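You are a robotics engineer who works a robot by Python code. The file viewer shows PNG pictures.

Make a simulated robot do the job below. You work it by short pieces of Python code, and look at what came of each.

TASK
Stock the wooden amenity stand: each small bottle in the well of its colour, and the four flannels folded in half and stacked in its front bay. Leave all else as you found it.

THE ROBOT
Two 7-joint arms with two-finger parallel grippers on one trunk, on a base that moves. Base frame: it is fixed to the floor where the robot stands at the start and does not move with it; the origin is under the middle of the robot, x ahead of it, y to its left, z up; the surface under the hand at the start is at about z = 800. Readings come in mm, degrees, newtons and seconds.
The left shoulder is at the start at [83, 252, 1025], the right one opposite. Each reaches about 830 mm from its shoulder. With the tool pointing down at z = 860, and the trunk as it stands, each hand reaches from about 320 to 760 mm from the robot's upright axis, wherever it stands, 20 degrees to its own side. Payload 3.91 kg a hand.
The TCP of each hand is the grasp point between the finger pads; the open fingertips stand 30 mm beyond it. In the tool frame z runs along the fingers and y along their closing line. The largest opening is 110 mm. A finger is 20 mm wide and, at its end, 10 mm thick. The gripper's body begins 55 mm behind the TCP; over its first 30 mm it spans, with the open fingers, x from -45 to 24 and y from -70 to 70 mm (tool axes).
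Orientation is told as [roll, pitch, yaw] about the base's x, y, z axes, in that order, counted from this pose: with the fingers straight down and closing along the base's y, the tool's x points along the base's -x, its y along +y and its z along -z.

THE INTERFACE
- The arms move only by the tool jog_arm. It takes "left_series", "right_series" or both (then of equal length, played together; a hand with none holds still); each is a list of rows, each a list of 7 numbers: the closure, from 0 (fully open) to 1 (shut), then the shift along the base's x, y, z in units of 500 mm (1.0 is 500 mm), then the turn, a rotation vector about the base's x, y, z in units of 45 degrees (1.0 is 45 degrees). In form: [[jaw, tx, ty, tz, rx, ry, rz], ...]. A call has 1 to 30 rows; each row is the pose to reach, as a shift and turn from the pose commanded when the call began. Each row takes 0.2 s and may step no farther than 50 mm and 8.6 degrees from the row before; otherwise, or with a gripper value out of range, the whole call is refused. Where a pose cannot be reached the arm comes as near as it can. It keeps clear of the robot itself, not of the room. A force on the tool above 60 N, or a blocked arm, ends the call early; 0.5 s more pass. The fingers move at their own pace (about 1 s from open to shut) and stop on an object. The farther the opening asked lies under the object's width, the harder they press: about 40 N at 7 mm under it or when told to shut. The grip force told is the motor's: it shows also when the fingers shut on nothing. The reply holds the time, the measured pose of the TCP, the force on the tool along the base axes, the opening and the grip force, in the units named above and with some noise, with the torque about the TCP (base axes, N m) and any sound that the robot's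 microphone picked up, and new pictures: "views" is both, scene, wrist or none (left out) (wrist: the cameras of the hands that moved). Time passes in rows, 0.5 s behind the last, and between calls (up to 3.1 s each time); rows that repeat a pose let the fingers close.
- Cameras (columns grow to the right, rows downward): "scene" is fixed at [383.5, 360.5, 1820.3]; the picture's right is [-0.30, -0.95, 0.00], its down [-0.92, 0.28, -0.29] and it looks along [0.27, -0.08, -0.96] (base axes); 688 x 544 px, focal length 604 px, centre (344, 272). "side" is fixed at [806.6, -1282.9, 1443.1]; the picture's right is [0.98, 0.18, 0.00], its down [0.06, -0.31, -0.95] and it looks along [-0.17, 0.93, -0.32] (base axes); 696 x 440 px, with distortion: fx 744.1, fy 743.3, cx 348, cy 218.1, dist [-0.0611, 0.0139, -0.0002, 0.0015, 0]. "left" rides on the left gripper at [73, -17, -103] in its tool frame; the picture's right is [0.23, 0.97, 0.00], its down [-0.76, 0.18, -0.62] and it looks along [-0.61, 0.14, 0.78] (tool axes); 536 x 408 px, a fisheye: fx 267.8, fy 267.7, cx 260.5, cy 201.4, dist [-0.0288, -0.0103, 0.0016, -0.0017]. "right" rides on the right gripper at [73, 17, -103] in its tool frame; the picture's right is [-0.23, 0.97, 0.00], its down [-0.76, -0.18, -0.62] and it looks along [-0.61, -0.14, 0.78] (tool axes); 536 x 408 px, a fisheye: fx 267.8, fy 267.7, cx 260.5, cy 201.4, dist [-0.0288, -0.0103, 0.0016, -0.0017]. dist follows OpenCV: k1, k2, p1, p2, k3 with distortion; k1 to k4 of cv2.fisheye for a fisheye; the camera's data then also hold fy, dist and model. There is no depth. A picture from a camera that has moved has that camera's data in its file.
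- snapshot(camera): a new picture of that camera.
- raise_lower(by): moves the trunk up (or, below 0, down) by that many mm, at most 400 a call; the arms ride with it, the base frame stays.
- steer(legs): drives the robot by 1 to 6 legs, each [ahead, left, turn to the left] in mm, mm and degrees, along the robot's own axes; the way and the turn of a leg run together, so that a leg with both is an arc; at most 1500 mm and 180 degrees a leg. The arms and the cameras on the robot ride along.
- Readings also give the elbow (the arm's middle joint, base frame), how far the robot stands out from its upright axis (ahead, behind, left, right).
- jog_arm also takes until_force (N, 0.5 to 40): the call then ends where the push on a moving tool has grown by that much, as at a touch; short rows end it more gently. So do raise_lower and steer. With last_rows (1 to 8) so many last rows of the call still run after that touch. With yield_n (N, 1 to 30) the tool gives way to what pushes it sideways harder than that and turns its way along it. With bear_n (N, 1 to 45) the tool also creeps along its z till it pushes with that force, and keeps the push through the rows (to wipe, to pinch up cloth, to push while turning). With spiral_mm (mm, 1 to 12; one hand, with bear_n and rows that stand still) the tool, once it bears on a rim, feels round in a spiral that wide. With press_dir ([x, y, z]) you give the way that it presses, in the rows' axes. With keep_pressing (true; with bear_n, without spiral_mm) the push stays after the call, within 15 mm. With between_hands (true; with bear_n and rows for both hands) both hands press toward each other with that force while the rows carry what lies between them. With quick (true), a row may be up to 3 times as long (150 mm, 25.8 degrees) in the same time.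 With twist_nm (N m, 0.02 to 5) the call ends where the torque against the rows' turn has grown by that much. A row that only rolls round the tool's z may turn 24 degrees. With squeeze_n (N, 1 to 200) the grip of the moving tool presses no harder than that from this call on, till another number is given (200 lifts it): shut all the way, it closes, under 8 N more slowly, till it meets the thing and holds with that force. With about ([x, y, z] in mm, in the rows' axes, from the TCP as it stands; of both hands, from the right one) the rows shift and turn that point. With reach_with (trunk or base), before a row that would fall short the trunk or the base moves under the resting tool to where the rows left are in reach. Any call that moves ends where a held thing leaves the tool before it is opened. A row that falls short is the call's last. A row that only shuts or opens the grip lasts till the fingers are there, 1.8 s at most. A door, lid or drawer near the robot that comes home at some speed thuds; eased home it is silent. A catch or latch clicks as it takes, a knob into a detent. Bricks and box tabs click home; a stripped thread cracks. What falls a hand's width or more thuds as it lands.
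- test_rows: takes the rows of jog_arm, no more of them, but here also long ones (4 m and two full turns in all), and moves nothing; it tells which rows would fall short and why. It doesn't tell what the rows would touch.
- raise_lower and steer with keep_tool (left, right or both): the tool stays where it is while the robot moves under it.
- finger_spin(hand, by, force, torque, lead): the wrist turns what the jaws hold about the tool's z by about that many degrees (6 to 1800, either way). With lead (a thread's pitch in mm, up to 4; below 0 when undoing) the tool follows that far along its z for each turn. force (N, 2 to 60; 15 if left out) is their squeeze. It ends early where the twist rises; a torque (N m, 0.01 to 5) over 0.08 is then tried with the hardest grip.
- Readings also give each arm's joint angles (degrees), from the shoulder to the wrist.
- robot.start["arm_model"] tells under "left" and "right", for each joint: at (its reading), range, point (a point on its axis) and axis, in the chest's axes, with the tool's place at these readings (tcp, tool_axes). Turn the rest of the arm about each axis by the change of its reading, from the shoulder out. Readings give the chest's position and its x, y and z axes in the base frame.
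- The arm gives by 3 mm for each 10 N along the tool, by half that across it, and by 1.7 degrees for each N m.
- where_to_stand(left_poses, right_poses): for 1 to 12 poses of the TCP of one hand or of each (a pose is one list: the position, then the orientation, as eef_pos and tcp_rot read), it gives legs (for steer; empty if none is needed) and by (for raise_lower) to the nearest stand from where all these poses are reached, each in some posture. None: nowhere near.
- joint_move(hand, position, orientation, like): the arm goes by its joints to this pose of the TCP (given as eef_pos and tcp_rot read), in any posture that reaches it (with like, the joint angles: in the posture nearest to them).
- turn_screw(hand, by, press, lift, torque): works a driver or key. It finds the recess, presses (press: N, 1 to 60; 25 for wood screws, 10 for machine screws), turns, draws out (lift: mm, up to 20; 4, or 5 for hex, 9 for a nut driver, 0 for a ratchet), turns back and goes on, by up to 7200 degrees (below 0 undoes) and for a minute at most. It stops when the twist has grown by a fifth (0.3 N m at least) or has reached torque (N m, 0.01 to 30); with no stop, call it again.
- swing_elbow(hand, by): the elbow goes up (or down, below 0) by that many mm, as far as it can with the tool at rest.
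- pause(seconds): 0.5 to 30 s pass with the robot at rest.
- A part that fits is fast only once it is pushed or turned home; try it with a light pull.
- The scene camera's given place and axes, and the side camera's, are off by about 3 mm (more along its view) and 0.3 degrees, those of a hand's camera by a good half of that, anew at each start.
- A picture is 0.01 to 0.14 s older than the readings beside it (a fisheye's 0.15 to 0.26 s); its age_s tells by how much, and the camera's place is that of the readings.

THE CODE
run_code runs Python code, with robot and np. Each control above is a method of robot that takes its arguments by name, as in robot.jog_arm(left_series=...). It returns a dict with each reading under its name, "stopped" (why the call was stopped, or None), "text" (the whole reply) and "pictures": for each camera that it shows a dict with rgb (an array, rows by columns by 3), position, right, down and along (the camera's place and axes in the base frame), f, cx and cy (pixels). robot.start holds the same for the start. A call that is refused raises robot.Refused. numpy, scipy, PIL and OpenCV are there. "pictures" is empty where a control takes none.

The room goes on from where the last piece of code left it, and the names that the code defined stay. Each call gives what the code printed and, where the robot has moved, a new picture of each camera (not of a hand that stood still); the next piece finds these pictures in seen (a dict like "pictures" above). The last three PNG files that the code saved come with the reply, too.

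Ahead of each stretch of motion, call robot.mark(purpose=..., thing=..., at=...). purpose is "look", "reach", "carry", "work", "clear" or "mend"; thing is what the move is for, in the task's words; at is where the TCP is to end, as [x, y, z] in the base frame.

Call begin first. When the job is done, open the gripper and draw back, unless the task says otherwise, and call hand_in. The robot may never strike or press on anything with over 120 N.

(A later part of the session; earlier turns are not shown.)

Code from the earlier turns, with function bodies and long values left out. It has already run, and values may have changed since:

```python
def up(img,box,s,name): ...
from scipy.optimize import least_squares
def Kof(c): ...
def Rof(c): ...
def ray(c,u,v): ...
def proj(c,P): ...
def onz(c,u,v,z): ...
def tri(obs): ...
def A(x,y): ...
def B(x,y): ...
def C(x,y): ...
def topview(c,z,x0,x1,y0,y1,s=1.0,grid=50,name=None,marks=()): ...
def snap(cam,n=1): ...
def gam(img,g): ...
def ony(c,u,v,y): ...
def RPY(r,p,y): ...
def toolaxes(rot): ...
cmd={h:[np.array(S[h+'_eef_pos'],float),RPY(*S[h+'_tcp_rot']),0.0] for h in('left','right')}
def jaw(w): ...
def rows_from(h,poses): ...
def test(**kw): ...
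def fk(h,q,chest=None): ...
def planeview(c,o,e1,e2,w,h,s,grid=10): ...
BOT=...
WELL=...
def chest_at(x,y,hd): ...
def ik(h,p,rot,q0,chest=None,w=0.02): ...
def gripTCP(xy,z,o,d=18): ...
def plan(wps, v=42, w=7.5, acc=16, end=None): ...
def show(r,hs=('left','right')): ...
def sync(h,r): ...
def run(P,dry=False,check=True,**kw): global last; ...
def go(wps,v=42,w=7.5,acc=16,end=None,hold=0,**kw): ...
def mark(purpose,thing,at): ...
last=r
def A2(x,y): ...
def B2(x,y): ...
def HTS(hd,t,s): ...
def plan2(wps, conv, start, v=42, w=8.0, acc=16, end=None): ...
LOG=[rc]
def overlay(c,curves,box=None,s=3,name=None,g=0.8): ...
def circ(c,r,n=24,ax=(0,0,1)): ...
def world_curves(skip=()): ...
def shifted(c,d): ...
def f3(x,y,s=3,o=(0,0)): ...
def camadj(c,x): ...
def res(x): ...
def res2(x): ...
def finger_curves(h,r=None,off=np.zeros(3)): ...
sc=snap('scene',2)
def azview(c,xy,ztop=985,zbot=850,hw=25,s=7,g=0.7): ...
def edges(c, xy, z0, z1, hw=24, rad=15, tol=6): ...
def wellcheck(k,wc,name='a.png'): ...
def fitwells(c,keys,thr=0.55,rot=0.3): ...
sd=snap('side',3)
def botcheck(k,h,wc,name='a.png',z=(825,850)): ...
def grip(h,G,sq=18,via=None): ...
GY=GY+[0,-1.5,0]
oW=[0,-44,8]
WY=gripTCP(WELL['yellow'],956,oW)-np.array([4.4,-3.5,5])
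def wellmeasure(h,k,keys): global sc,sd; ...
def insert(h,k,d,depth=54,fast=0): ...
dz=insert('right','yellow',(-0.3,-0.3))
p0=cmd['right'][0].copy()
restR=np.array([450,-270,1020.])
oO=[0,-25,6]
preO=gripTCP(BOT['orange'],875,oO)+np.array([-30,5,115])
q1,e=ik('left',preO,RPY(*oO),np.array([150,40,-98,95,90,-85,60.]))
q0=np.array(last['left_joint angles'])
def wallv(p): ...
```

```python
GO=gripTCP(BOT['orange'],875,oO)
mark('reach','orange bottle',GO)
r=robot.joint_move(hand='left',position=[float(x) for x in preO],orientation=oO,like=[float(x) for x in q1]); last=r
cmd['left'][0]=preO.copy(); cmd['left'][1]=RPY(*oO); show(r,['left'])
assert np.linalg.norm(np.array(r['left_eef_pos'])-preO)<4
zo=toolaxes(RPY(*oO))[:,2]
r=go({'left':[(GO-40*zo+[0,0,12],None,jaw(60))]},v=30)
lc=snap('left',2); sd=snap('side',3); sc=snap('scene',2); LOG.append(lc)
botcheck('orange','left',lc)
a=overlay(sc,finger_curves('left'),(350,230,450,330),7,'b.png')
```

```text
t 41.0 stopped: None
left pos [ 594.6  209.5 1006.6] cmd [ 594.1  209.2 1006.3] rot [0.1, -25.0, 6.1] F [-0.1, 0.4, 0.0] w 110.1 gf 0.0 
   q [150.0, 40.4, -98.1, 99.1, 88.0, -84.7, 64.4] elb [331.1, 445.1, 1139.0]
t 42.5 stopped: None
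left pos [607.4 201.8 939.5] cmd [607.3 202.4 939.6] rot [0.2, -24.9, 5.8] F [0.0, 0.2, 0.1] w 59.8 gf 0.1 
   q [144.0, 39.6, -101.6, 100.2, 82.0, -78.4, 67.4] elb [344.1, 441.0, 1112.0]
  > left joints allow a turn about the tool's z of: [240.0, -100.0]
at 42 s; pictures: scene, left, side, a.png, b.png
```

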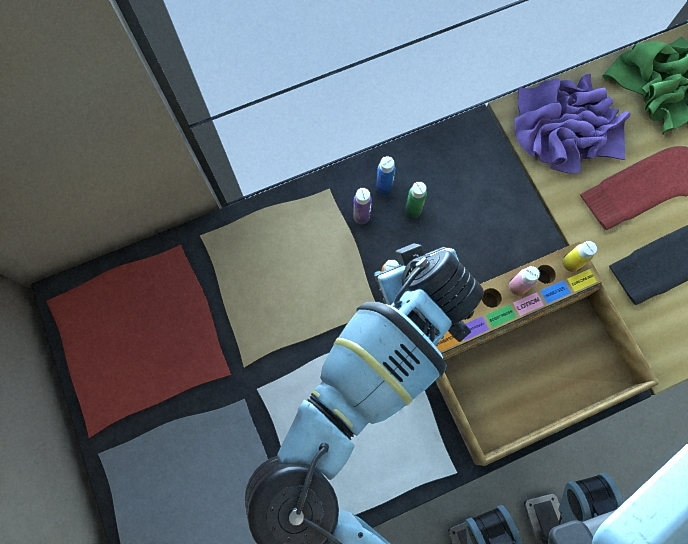

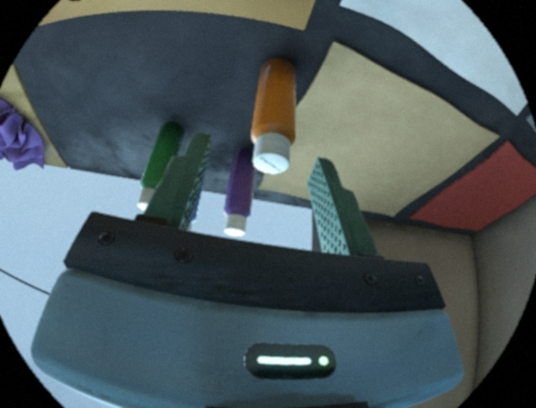

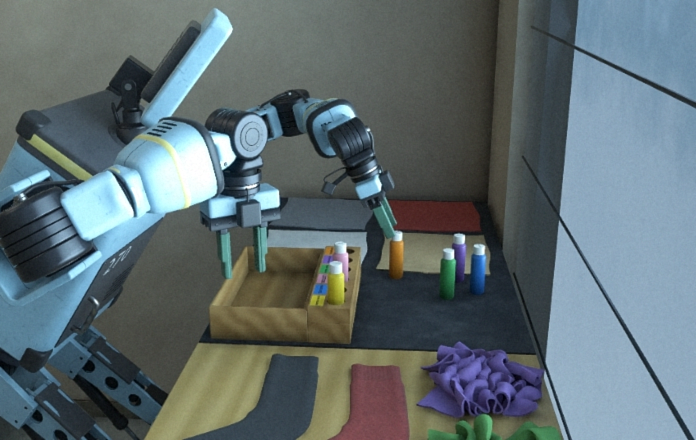

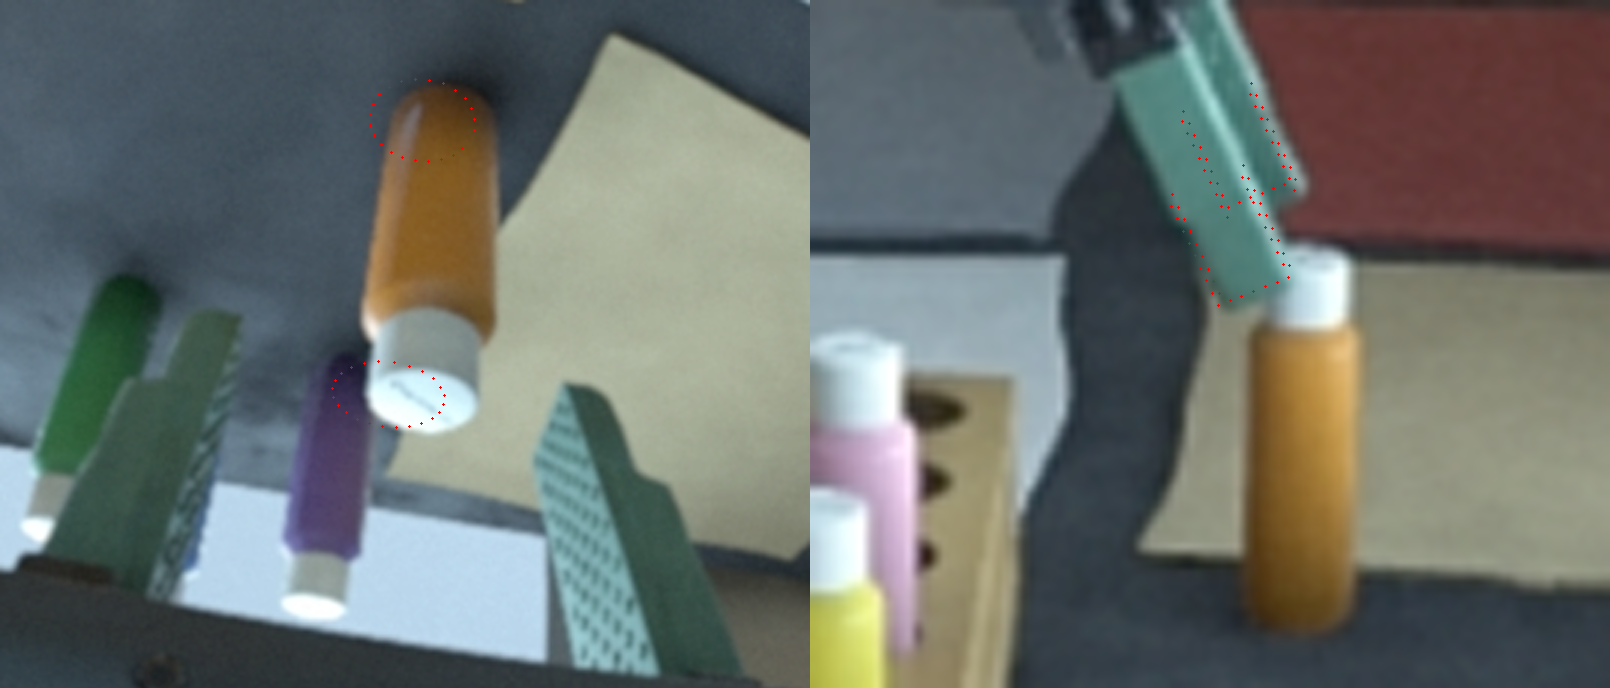

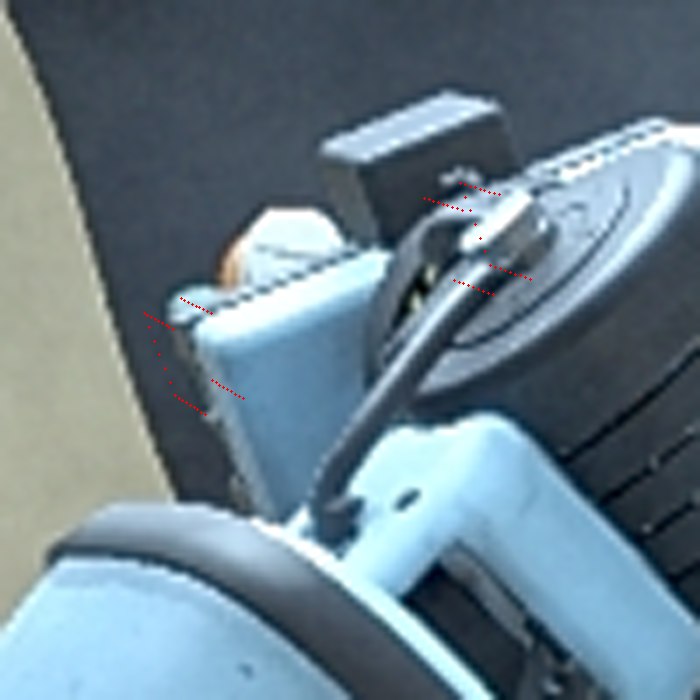

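```python
T=toolaxes(RPY(*last['left_tcp_rot'])); p=np.array(last['left_eef_pos']); w=last['left_gripper_width']/2
o3=(130,30)
for t,uv in [((10,-w,30),(241,316)),((10,w,30),(568,383)),((-10,w,30),(533,458))]: print(t,proj(lc,p+T@np.array(t)),f3(*uv,3,o3))
obs=[([*BOT['orange'],907],f3(423,400,3,o3)),([*BOT['purple'],907],f3(314,606,3,o3)),([*BOT['green'],907],f3(42,528,3,o3)),([583.6,234.8,806],f3(611,33,3,o3)),([833,248.7,806],f3(386,476,3,o3))]
def fitpts(c,obs,rot=0.3):
    def res(x): return np.r_[np.concatenate([proj(camadj(c,x),P_)-uv for P_,uv in obs]),x[3:]/rot]
    o_=least_squares(res,np.zeros(6)); print(np.round(o_.x,2).tolist(),o_.fun); return o_.x
x=fitpts(lc,obs)
```

```text
(10, -29.9, 30) [211.8 131.7] [210. 135.]
(10, 29.9, 30) [316.2 153.7] [319.  157.3]
(-10, 29.9, 30) [305.4 181.7] [307.3 182.3]
[2.94, -6.14, -0.18, -0.02, 0.23, -0.01] [-1.  -0.1 -1.5  0.4  2.6  0.8  1.3 -0.7 -1.1 -0.9 -0.1  0.8 -0. ]
at 42 s; pictures: none, as the robot has not moved
```

```python
offL=np.array([2.3,-6.0,0.])
GO=gripTCP(BOT['orange'],875,oO)-offL
mark('reach','orange bottle',GO)
r=grip('left',GO,via=GO-22*zo+[0,0,3])
WO=gripTCP(WELL['orange'],956,oO)-offL
mark('carry','orange bottle',WO+[0,0,-44])
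r=go({'left':[(GO+[0,0,55],None,None),(GO+[-20,-8,92],None,None),(WO+[20,8,8],None,None),(WO,None,None)]},v=36,end=10)
d=wellmeasure('left','orange',['purple','green'])
```

```text
t 45.8 stopped: None
left pos [621.9 210.3 891.4] cmd [621.8 210.2 891.3] rot [0.2, -24.9, 5.8] F [-0.1, 0.1, 0.0] w 29.1 gf 15.5 
   q [138.6, 39.8, -102.9, 98.5, 77.3, -74.2, 67.1] elb [351.0, 443.0, 1086.0]
  > left joints allow a turn about the tool's z of: [240.0, -110.0]
t 48.1 stopped: None
left pos [521.9 167.  972. ] cmd [522.2 166.8 972.3] rot [0.1, -24.8, 5.8] F [-0.1, 0.3, -1.0] w 29.1 gf 15.8 
   q [149.3, 40.7, -97.7, 116.0, 86.2, -85.6, 80.9] elb [331.0, 446.0, 1136.1]
  > left joints allow a turn about the tool's z of: [250.0, -90.0]
cam offset [1.52, -7.39, 1.11, 0.49, -0.03, -0.41, 15.56] med res 0.12
[-12.8  10.6] [-14.8  15.5]
[-13.2  16.1] [-13.2  16.5]
bottle - well [1.2 1.4]
wrist e [0.25, -0.97, 0.0]
side e [0.98, 0.19, 0.0]
at 48 s; pictures: scene, left, side, a.png
```

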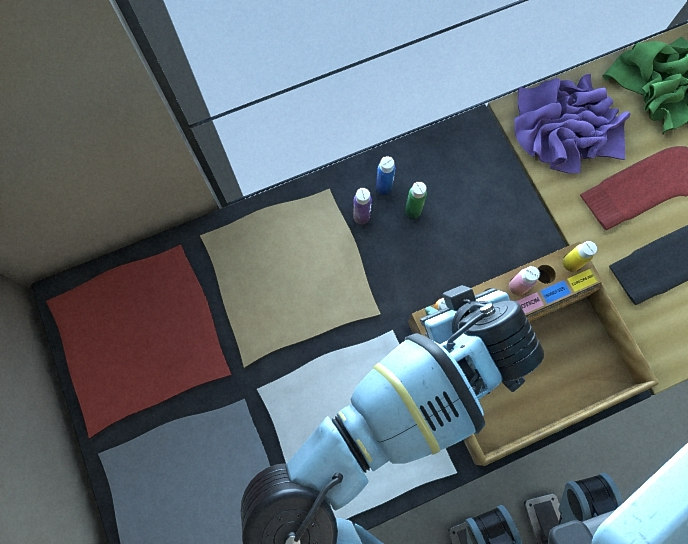

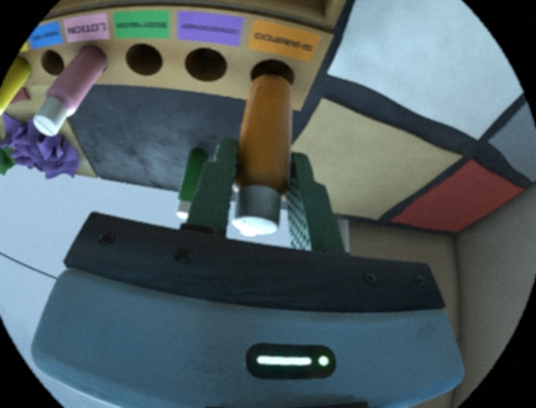

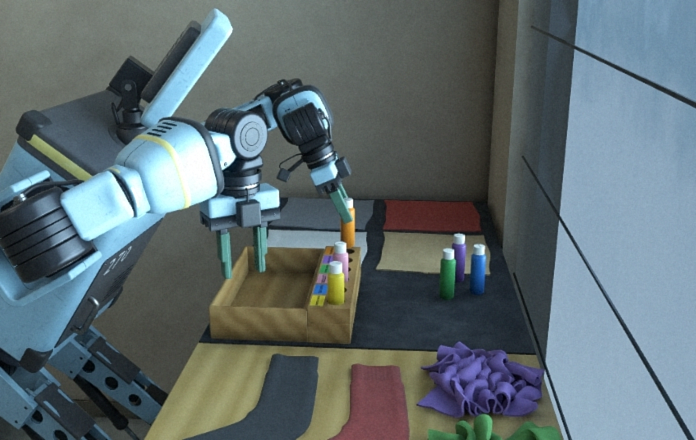

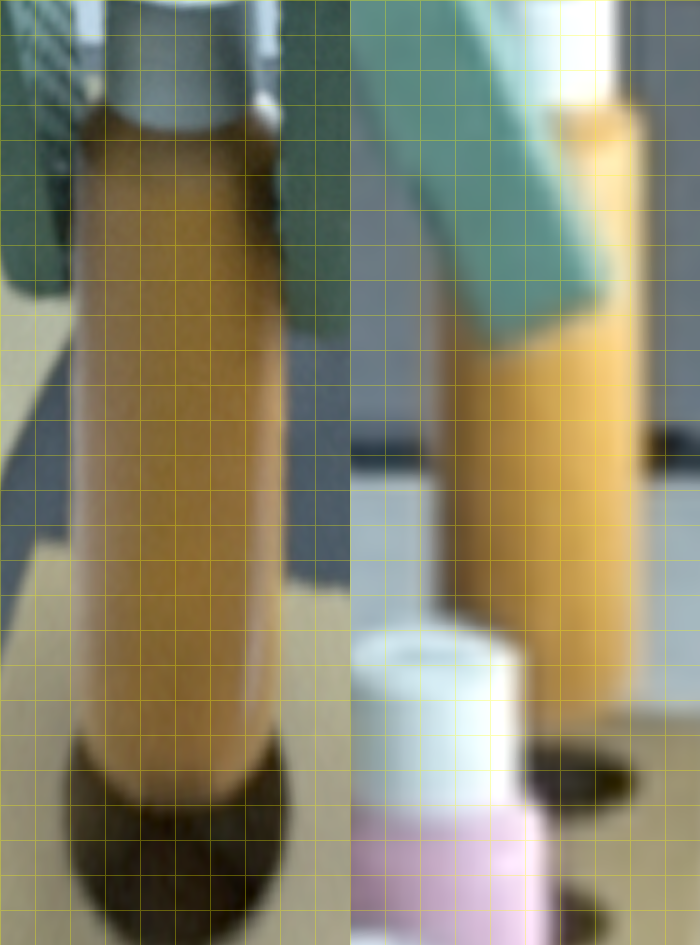

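```python
dz=insert('left','orange',(-1.6,-0.4)); assert dz>38
def release_to(h,k,nxt,o,off,wopen=42,wn=54,back=40):
    p0=cmd[h][0].copy(); z=toolaxes(RPY(*o))[:,2]
    G=gripTCP(BOT[nxt],875,o)-off; pre=G-back*z+[0,0,12]
    mark('clear',k+' bottle',p0+[0,0,60])
    run({h:[(p0,cmd[h][1],jaw(wopen))]},check=False)
    mark('reach',nxt+' bottle',G)
    mid=(p0+pre)/2; mid[2]=995
    q=p0+(pre-p0)*0.12; q[2]=990
    go({h:[(p0+[0,0,40],None,jaw(wopen)),(q,None,None),(mid,o,jaw(wn)),(pre,o,None)]})
    return G
GP=release_to('left','orange','purple',oO,offL+[1,0,0])
lc=snap('left',2); sd=snap('side',3); LOG.append(lc)
botcheck('purple','left',shifted(lc,offL+[1,0,0]))
```

```text
t 50.8 stopped: stopped in row 11 (left hand): the force on the tool changed by as much as was asked; the commanded pose now lies on the row's line, as far along as the tool got
left pos [521.1 166.3 930.7] cmd [521.1 166.3 930.7] rot [0.1, -24.9, 5.8] F [0.0, 0.2, 0.2] w 28.8 gf 15.5 
   q [146.0, 40.9, -100.9, 118.6, 81.2, -82.4, 84.0] elb [336.9, 447.8, 1118.9]
  > left joints allow a turn about the tool's z of: [250.0, -90.0]
  > stopped in row 11 (left hand): the force on the tool changed by as much as was asked; the commanded pose now lies on the row's line, as far along as the tool got
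went down 41.613540166659504
t 51.4 stopped: None
left pos [521.  166.3 930.7] cmd [521.1 166.3 930.7] rot [0.1, -24.9, 5.8] F [0.0, 0.1, 0.1] w 41.9 gf 0.2 
   q [146.0, 40.9, -100.9, 118.6, 81.1, -82.4, 84.0] elb [336.9, 447.8, 1118.9]
  > left joints allow a turn about the tool's z of: [250.0, -90.0]
t 53.9 stopped: None
left pos [735.8 214.6 940. ] cmd [735.8 214.4 939.6] rot [0.1, -24.9, 5.9] F [0.0, 0.3, -0.4] w 52.5 gf 0.0 
   q [137.6, 24.4, -99.2, 61.1, 85.2, -74.3, 43.9] elb [391.2, 362.9, 1092.1]
  > left joints allow a turn about the tool's z of: [210.0, -130.0]
at 54 s; pictures: scene, left, side, a.png
```

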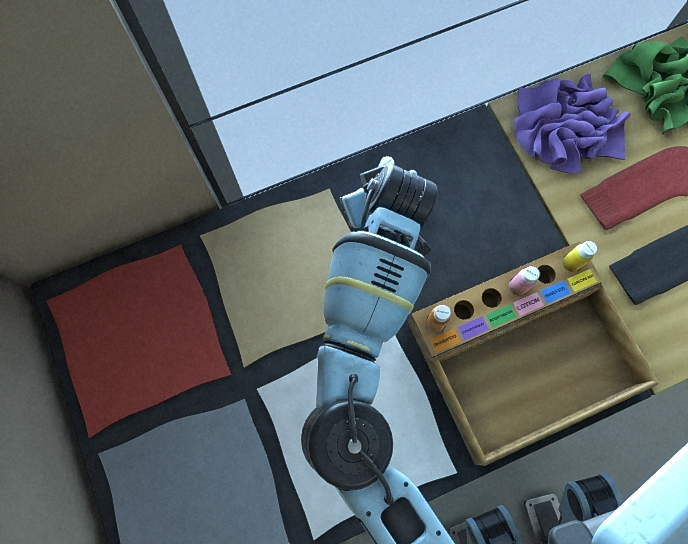

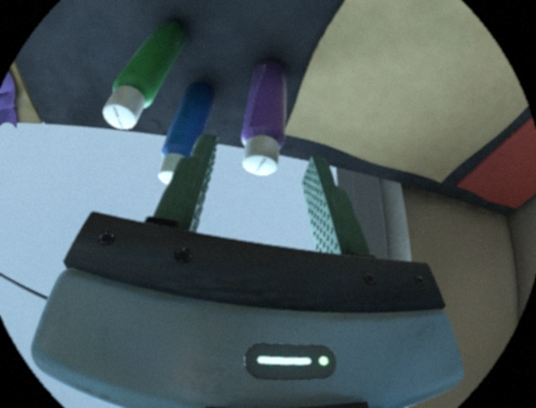

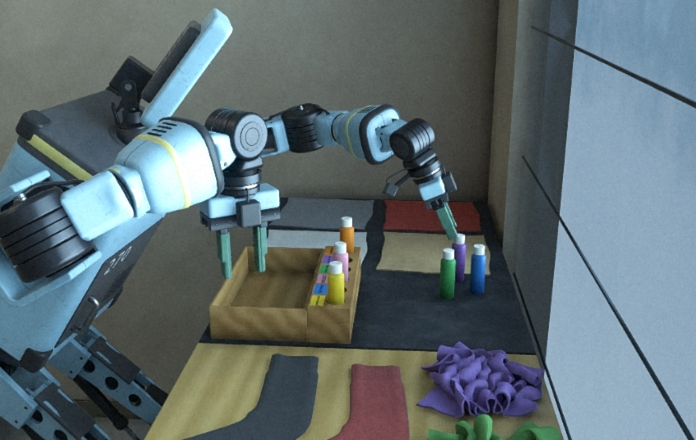

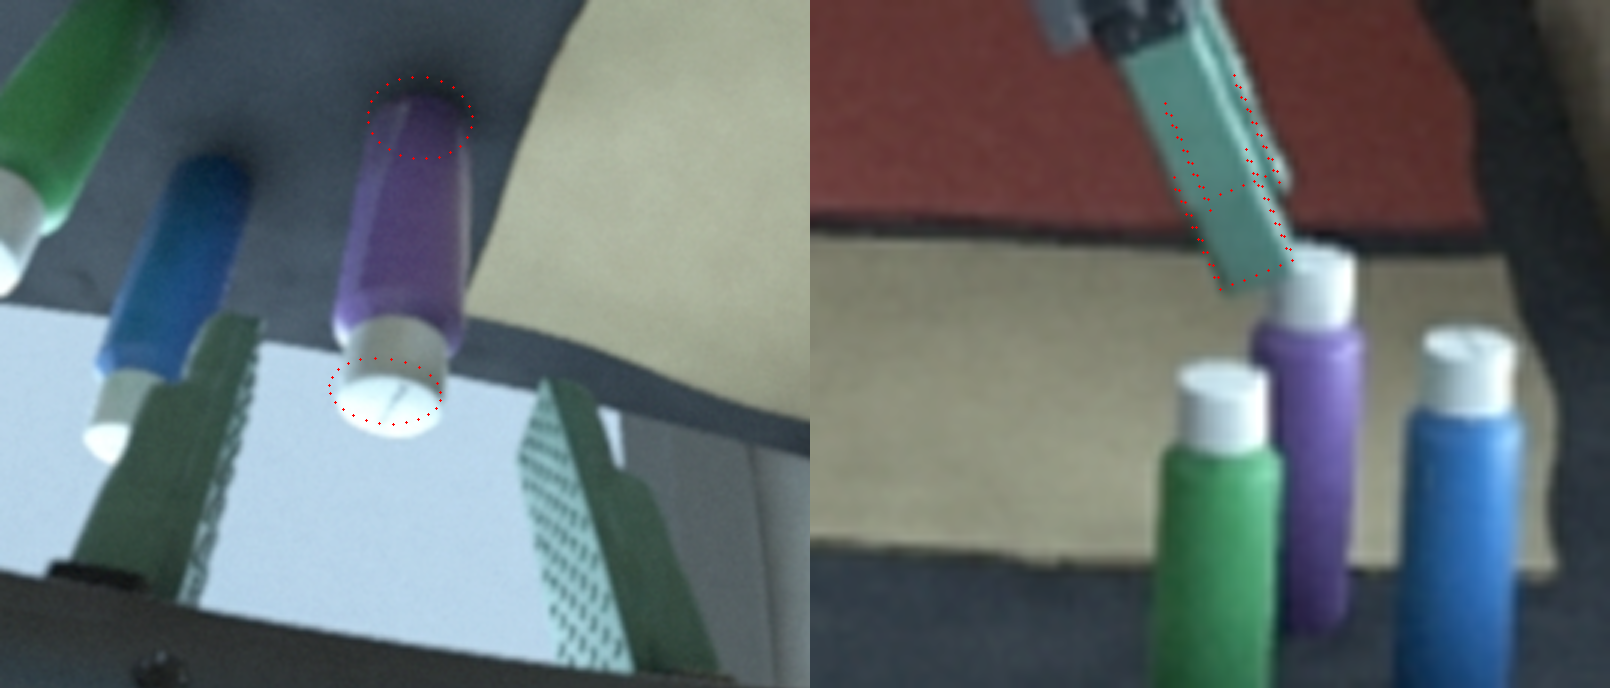

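```python
GP=GP+[2,0.8,0]
mark('reach','purple bottle',GP)
r=grip('left',GP,via=GP-22*zo+[0,0,3])
WP=gripTCP(WELL['purple'],954,oO)-np.array([2.8,-6.3,0])
mark('carry','purple bottle',WP+[0,0,-41])
r=go({'left':[(GP+[-3,0,50],None,None),(GP+[-50,-12,100],None,None),(WP+[70,14,30],None,None),(WP+[20,2,12],None,None),(WP,None,None)]},v=40,end=10)
d=wellmeasure('left','purple',['green'])
```

```text
t 56.8 stopped: None
left pos [754.3 217.4 891.2] cmd [754.6 217.  891.3] rot [0.2, -25.0, 5.9] F [-0.3, 0.1, 0.2] w 28.8 gf 15.0 
   q [132.2, 22.2, -99.0, 55.6, 82.9, -70.0, 41.8] elb [399.9, 350.0, 1063.0]
  > left joints allow a turn about the tool's z of: [210.0, -130.0]
t 59.7 stopped: None
left pos [526.7 117.5 970.4] cmd [526.7 117.3 970.3] rot [0.1, -25.0, 6.4] F [0.0, 0.3, -0.4] w 28.8 gf 15.4 
   q [148.6, 32.1, -97.3, 112.0, 86.1, -85.8, 86.0] elb [356.1, 403.9, 1143.9]
  > left joints allow a turn about the tool's z of: [250.0, -80.0]
cam offset [122.0, -26.0, -160.3, 0.0, 0.0, -0.0, 0.0] med res 0.0
[-14.9  10.1] [-20.9   9. ]
[-12.8  19. ] [-13.8  14. ]
bottle - well [-8.8 61.8]
wrist e [0.99, 0.1, 0.0]
side e [0.98, 0.19, 0.0]
at 60 s; pictures: scene, left, side, a.png
```

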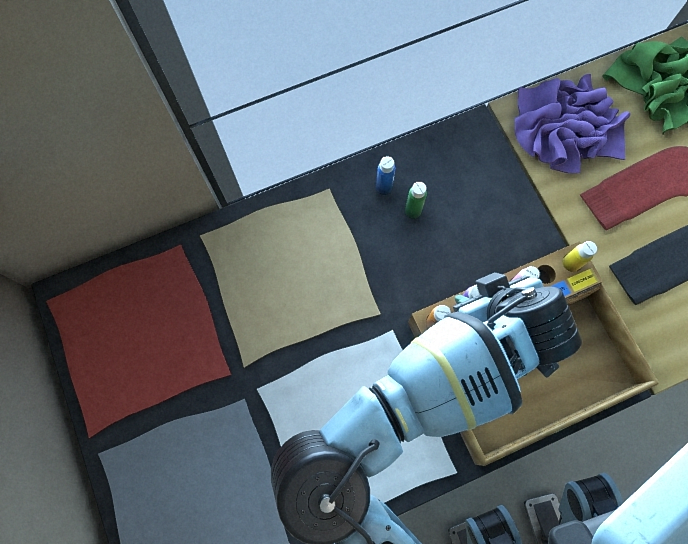

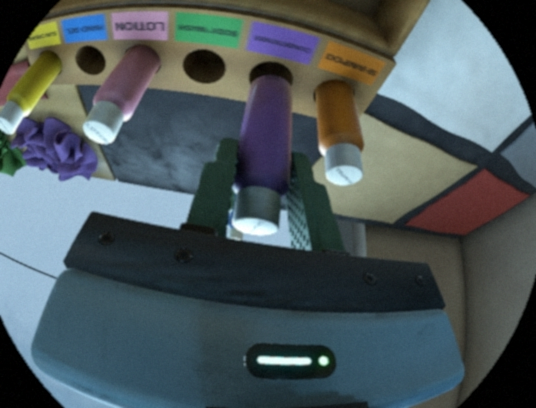

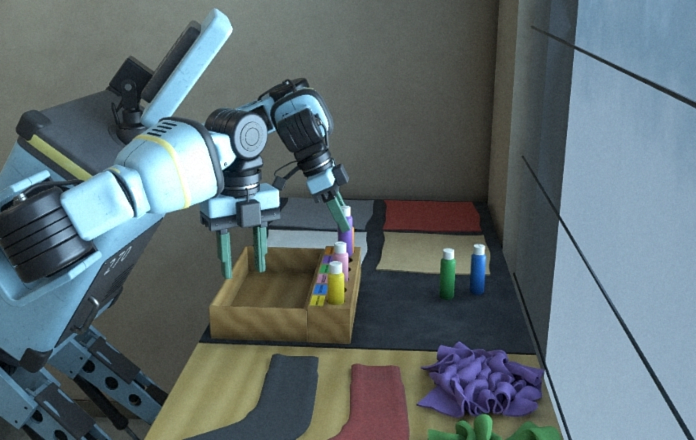

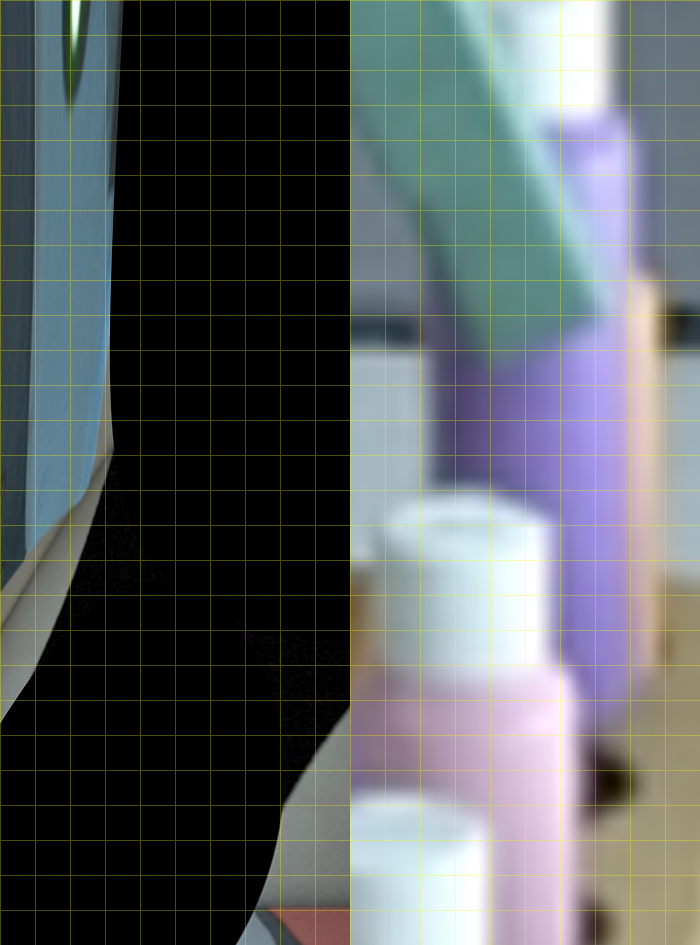

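```python
xL=np.array([1.52,-7.39,1.11,0.49,-0.03,-0.41])
wellcheck('purple',camadj(LOG[-1],xL))
```

```text
wrist e [0.26, -0.97, 0.0]
side e [0.98, 0.19, 0.0]
at 60 s; pictures: a.png
```

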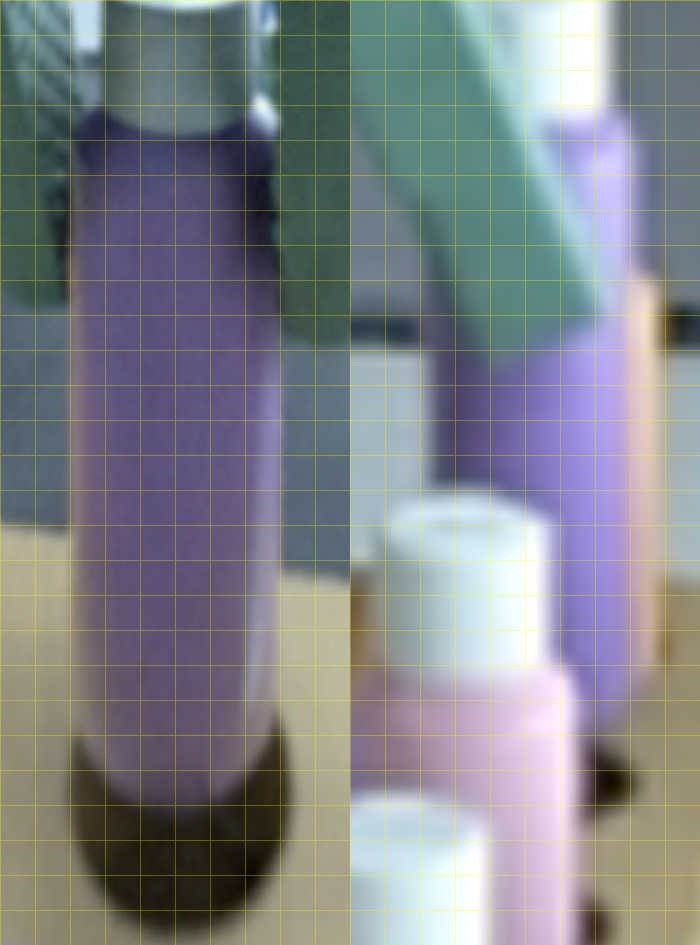

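```python
dz=insert('left','purple',(-0.5,-0.7),depth=50); assert dz>36
offG=np.array([1.3,-6.8,0])
GG=release_to('left','purple','green',oO,offG,wopen=38)
lc=snap('left',2); sd=snap('side',3); LOG.append(lc)
botcheck('green','left',shifted(lc,offG))
```

```text
t 62.3 stopped: stopped in row 10 (left hand): the force on the tool changed by as much as was asked; the commanded pose now lies on the row's line, as far along as the tool got
left pos [526.  116.3 930.2] cmd [526.  116.3 930.2] rot [0.1, -25.1, 6.4] F [0.1, 0.5, 0.7] w 28.8 gf 15.0 
   q [145.3, 32.1, -100.2, 114.3, 81.4, -82.9, 89.1] elb [363.1, 404.0, 1126.1]
  > left joints allow a turn about the tool's z of: [260.0, -80.0]
  > stopped in row 10 (left hand): the force on the tool changed by as much as was asked; the commanded pose now lies on the row's line, as far along as the tool got
went down 40.11354016665962
t 62.8 stopped: None
left pos [525.9 116.4 930.2] cmd [526.  116.3 930.2] rot [0.1, -25.1, 5.9] F [0.2, 0.2, 0.2] w 37.8 gf 0.0 
   q [145.3, 32.2, -100.2, 114.4, 81.3, -82.8, 88.6] elb [363.1, 404.0, 1126.1]
  > left joints allow a turn about the tool's z of: [260.0, -80.0]
t 65.3 stopped: None
left pos [720.6 124.3 939.8] cmd [720.4 123.8 939.6] rot [0.1, -25.1, 5.9] F [-0.3, -0.1, 0.0] w 54.4 gf 0.1 
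   q [137.9, 15.6, -99.0, 61.7, 83.9, -76.1, 53.3] elb [404.1, 313.0, 1096.0]
  > left joints allow a turn about the tool's z of: [220.0, -120.0]
at 65 s; pictures: scene, left, side, a.png
```

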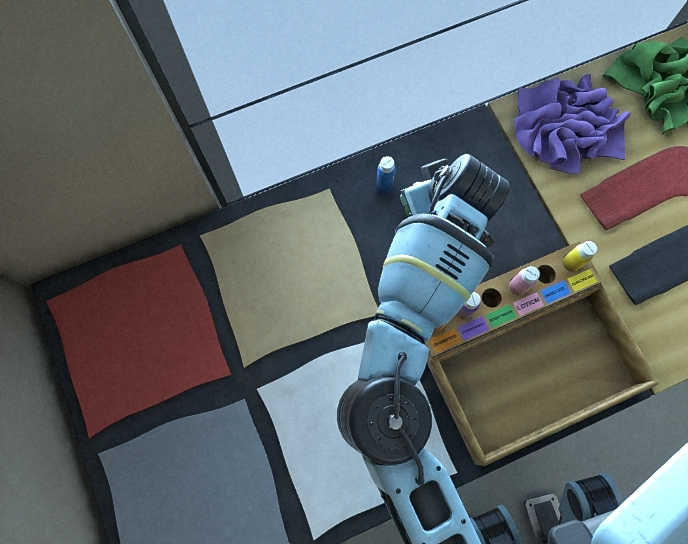

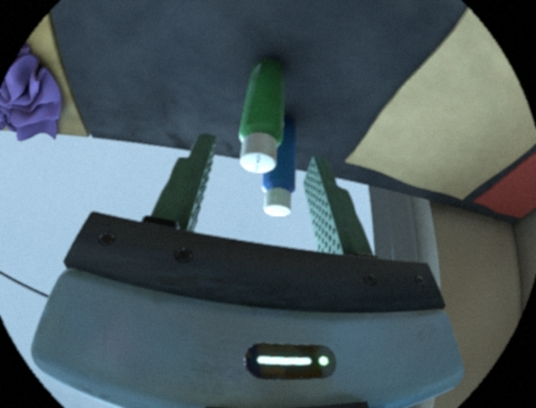

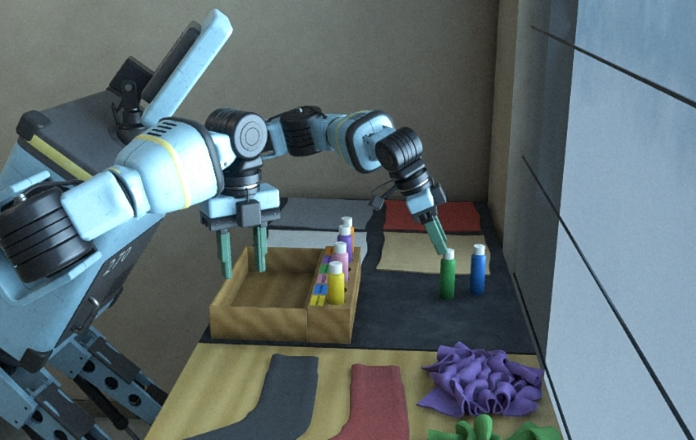

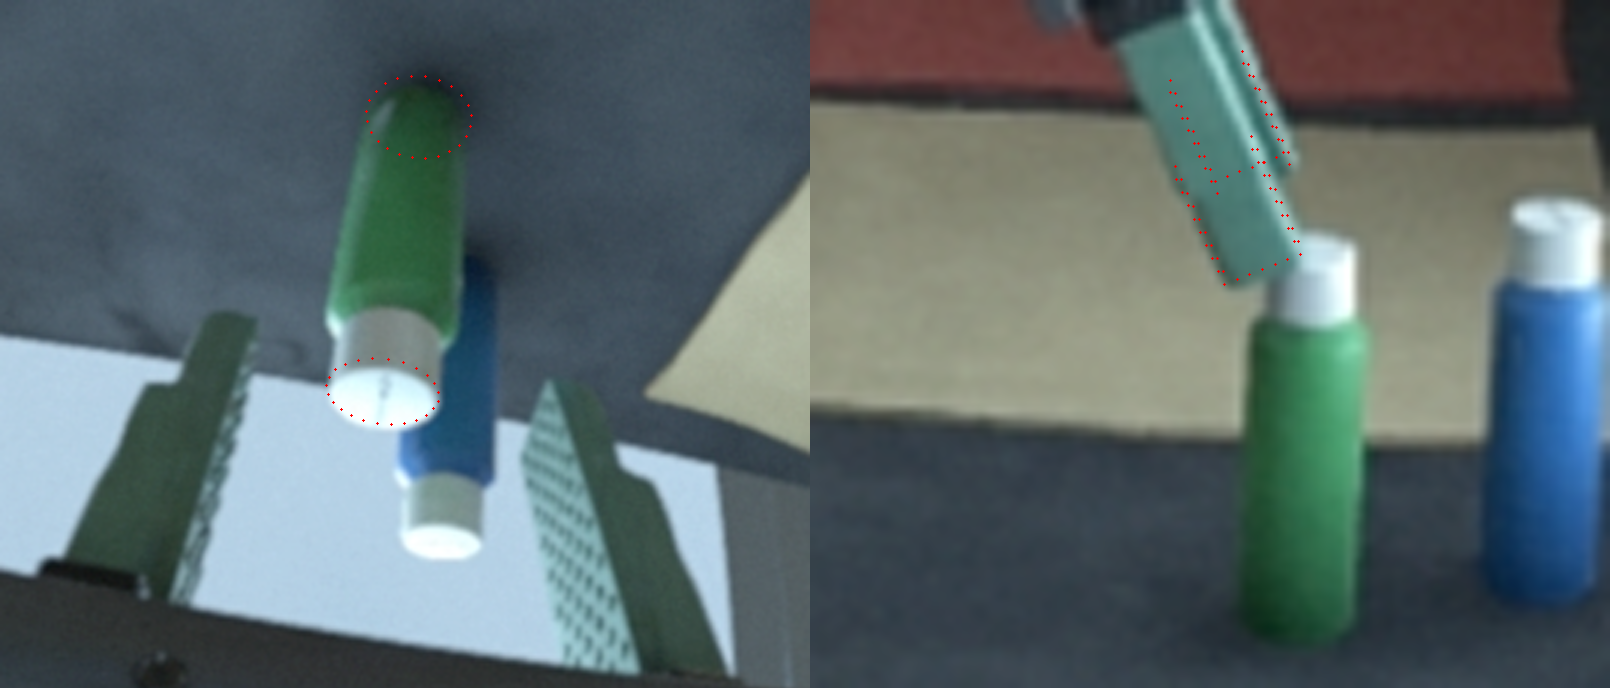

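```python
mark('reach','green bottle',GG)
r=grip('left',GG,via=GG-22*zo+[0,0,3])
WG=gripTCP(WELL['green'],954,oO)-np.array([3.0,-5.6,0])
mark('carry','green bottle',WG+[0,0,-41])
r=go({'left':[(GG+[-5,-1,45],None,None),(GG+[-55,-16,92],None,None),(WG+[65,9,18],None,None),(WG+[20,2,7],None,None),(WG,None,None)]},v=40,end=10)
lc=snap('left',2); sd=snap('side',3); LOG.append(lc)
wellcheck('green',camadj(lc,xL))
```

```text
t 68.3 stopped: None
left pos [736.7 125.6 891. ] cmd [737.2 125.6 891.3] rot [-0.2, -25.0, 6.0] F [0.0, 0.1, 0.1] w 29.1 gf 15.2 
   q [132.6, 14.0, -99.2, 57.3, 81.3, -72.0, 51.8] elb [410.9, 304.0, 1067.0]
  > left joints allow a turn about the tool's z of: [220.0, -120.0]
t 71.1 stopped: None
left pos [531.6  67.9 970.3] cmd [531.6  67.1 970.3] rot [-0.4, -24.8, 6.0] F [0.0, 0.0, -0.6] w 28.8 gf 15.0 
   q [147.8, 23.9, -96.7, 106.4, 86.5, -85.5, 88.3] elb [374.9, 360.1, 1148.0]
  > left joints allow a turn about the tool's z of: [260.0, -80.0]
wrist e [0.25, -0.97, 0.0]
side e [0.98, 0.19, 0.0]
at 71 s; pictures: scene, left, side, a.png
```

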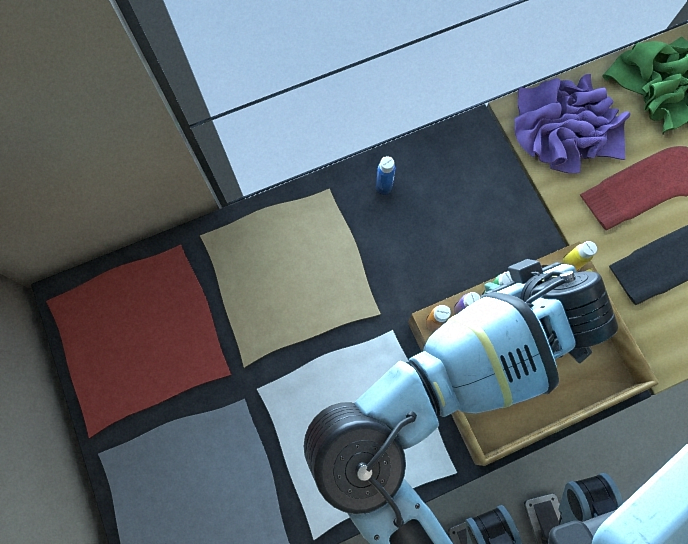

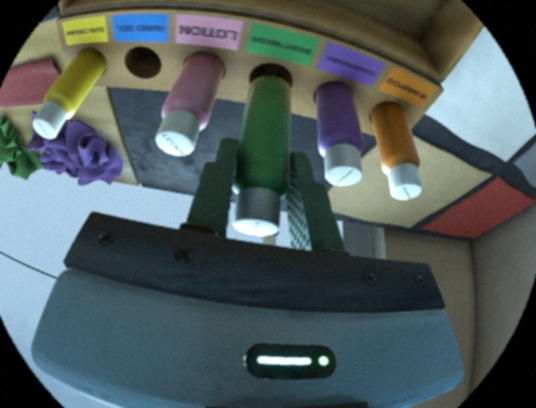

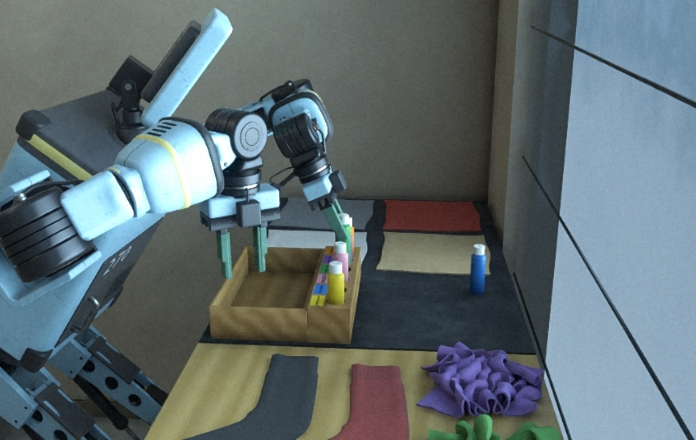

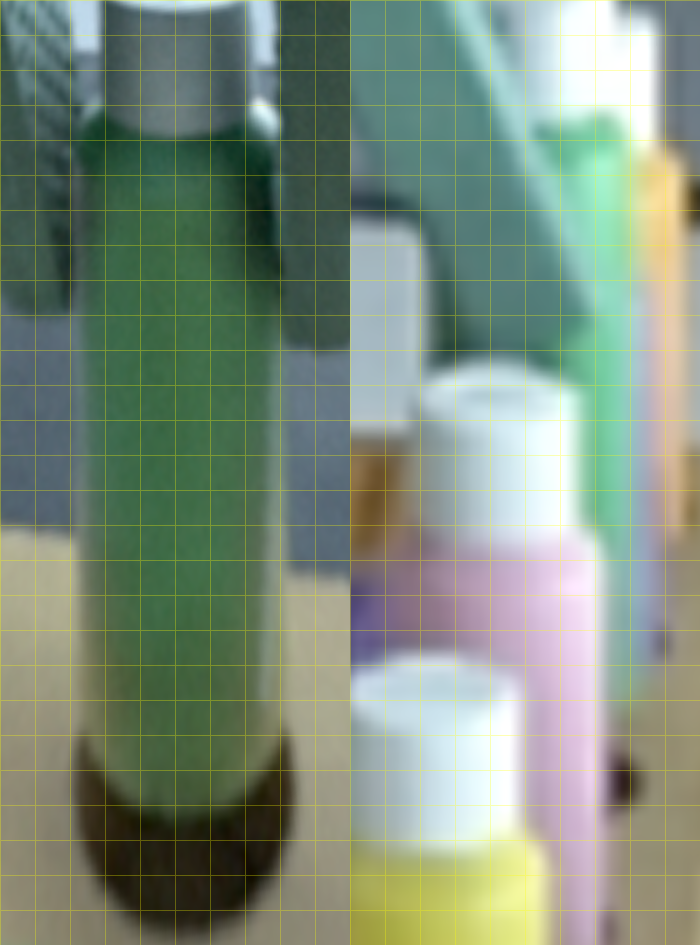

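```python
dz=insert('left','green',(-0.6,-0.3),depth=50); assert dz>35
oB=[0,-33,6]; zb=toolaxes(RPY(*oB))[:,2]; offB=np.array([0.8,-6.8,0])
GB=release_to('left','green','blue',oB,offB,wopen=37)
lc=snap('left',2); sd=snap('side',3); LOG.append(lc)
botcheck('blue','left',shifted(lc,offB))
```

```text
t 73.8 stopped: stopped in row 11 (left hand): the force on the tool changed by as much as was asked; the commanded pose now lies on the row's line, as far along as the tool got
left pos [530.8  67.1 930.1] cmd [530.8  67.1 930.1] rot [-0.3, -24.9, 6.0] F [0.3, 0.0, 0.6] w 28.8 gf 14.9 
   q [143.8, 23.9, -98.7, 108.6, 81.7, -83.5, 91.1] elb [382.9, 360.1, 1125.8]
  > left joints allow a turn about the tool's z of: [260.0, -80.0]
  > stopped in row 11 (left hand): the force on the tool changed by as much as was asked; the commanded pose now lies on the row's line, as far along as the tool got
went down 40.21354016665964
t 74.3 stopped: None
left pos [530.8  67.2 930. ] cmd [530.8  67.1 930.1] rot [-0.3, -24.9, 6.0] F [0.1, 0.1, 0.2] w 36.8 gf 0.0 
   q [143.8, 23.9, -98.7, 108.6, 81.7, -83.5, 91.2] elb [382.9, 360.1, 1125.8]
  > left joints allow a turn about the tool's z of: [260.0, -80.0]
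t 77.0 stopped: None
left pos [773.8 159.3 935.8] cmd [773.9 158.6 935.6] rot [0.2, -33.0, 5.7] F [0.0, 0.2, 0.0] w 53.8 gf 0.1 
   q [134.3, 15.0, -97.6, 52.3, 77.1, -68.3, 46.9] elb [408.1, 309.2, 1079.1]
  > left joints allow a turn about the tool's z of: [220.0, -130.0]
at 77 s; pictures: scene, left, side, a.png
```

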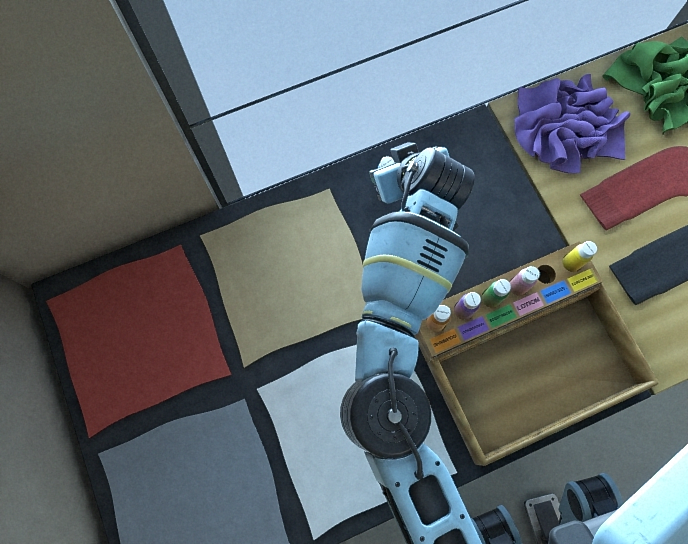

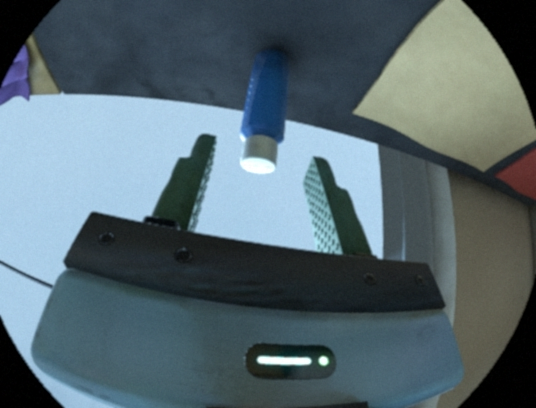

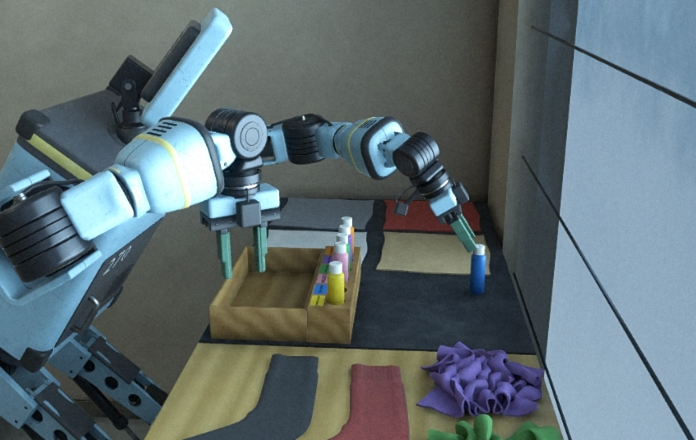

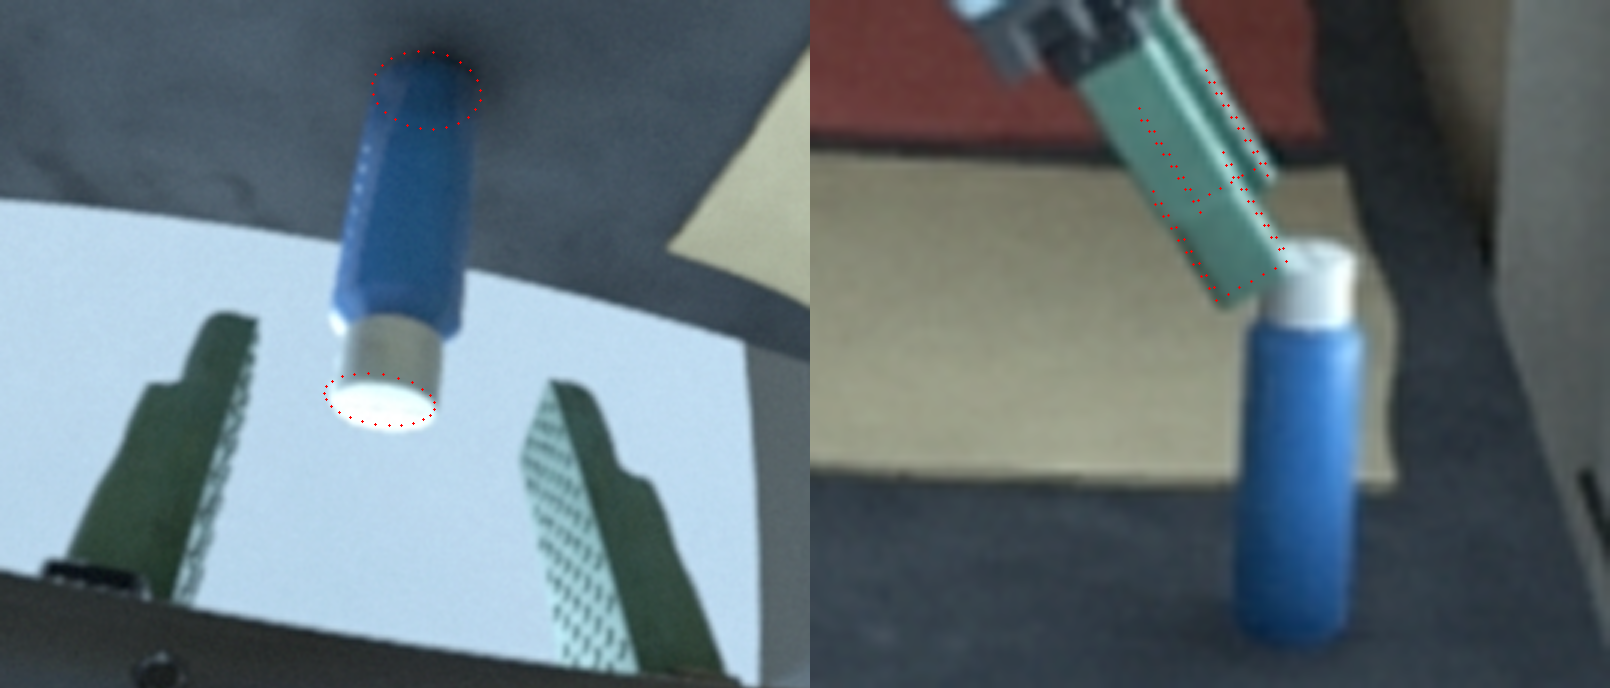

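```python
mark('reach','blue bottle',GB)
r=grip('left',GB,via=GB-22*zb+[0,0,3])
WB=gripTCP(WELL['blue'],955,oB)-np.array([3.5,-5.0,0])
mark('carry','blue bottle',WB+[0,0,-41])
r=go({'left':[(GB+[-8,-5,45],None,None),(GB+[-70,-80,95],None,None),(WB+[90,25,22],None,None),(WB+[35,4,10],None,None),(WB,None,None)]},v=42,end=10)
lc=snap('left',2); sd=snap('side',3); LOG.append(lc)
wellcheck('blue',camadj(lc,xL))
```

```text
t 80.0 stopped: None
left pos [795.6 161.2 890.1] cmd [795.6 160.9 890.1] rot [0.2, -33.1, 5.6] F [-0.1, 0.2, 0.3] w 29.1 gf 14.8 
   q [130.0, 10.6, -99.3, 42.4, 78.0, -62.9, 42.5] elb [415.0, 283.9, 1052.0]
  > left joints allow a turn about the tool's z of: [210.0, -130.0]
t 83.0 stopped: None
left pos [539.7 -32.6 970.4] cmd [539.9 -32.5 970.1] rot [0.1, -33.0, 5.7] F [0.0, 0.2, -0.6] w 28.8 gf 15.9 
   q [146.6, 6.8, -96.2, 96.2, 78.7, -87.1, 95.4] elb [393.0, 261.7, 1147.9]
  > left joints allow a turn about the tool's z of: [260.0, -90.0]
wrist e [0.25, -0.97, 0.0]
side e [0.98, 0.2, 0.0]
at 83 s; pictures: scene, left, side, a.png
```

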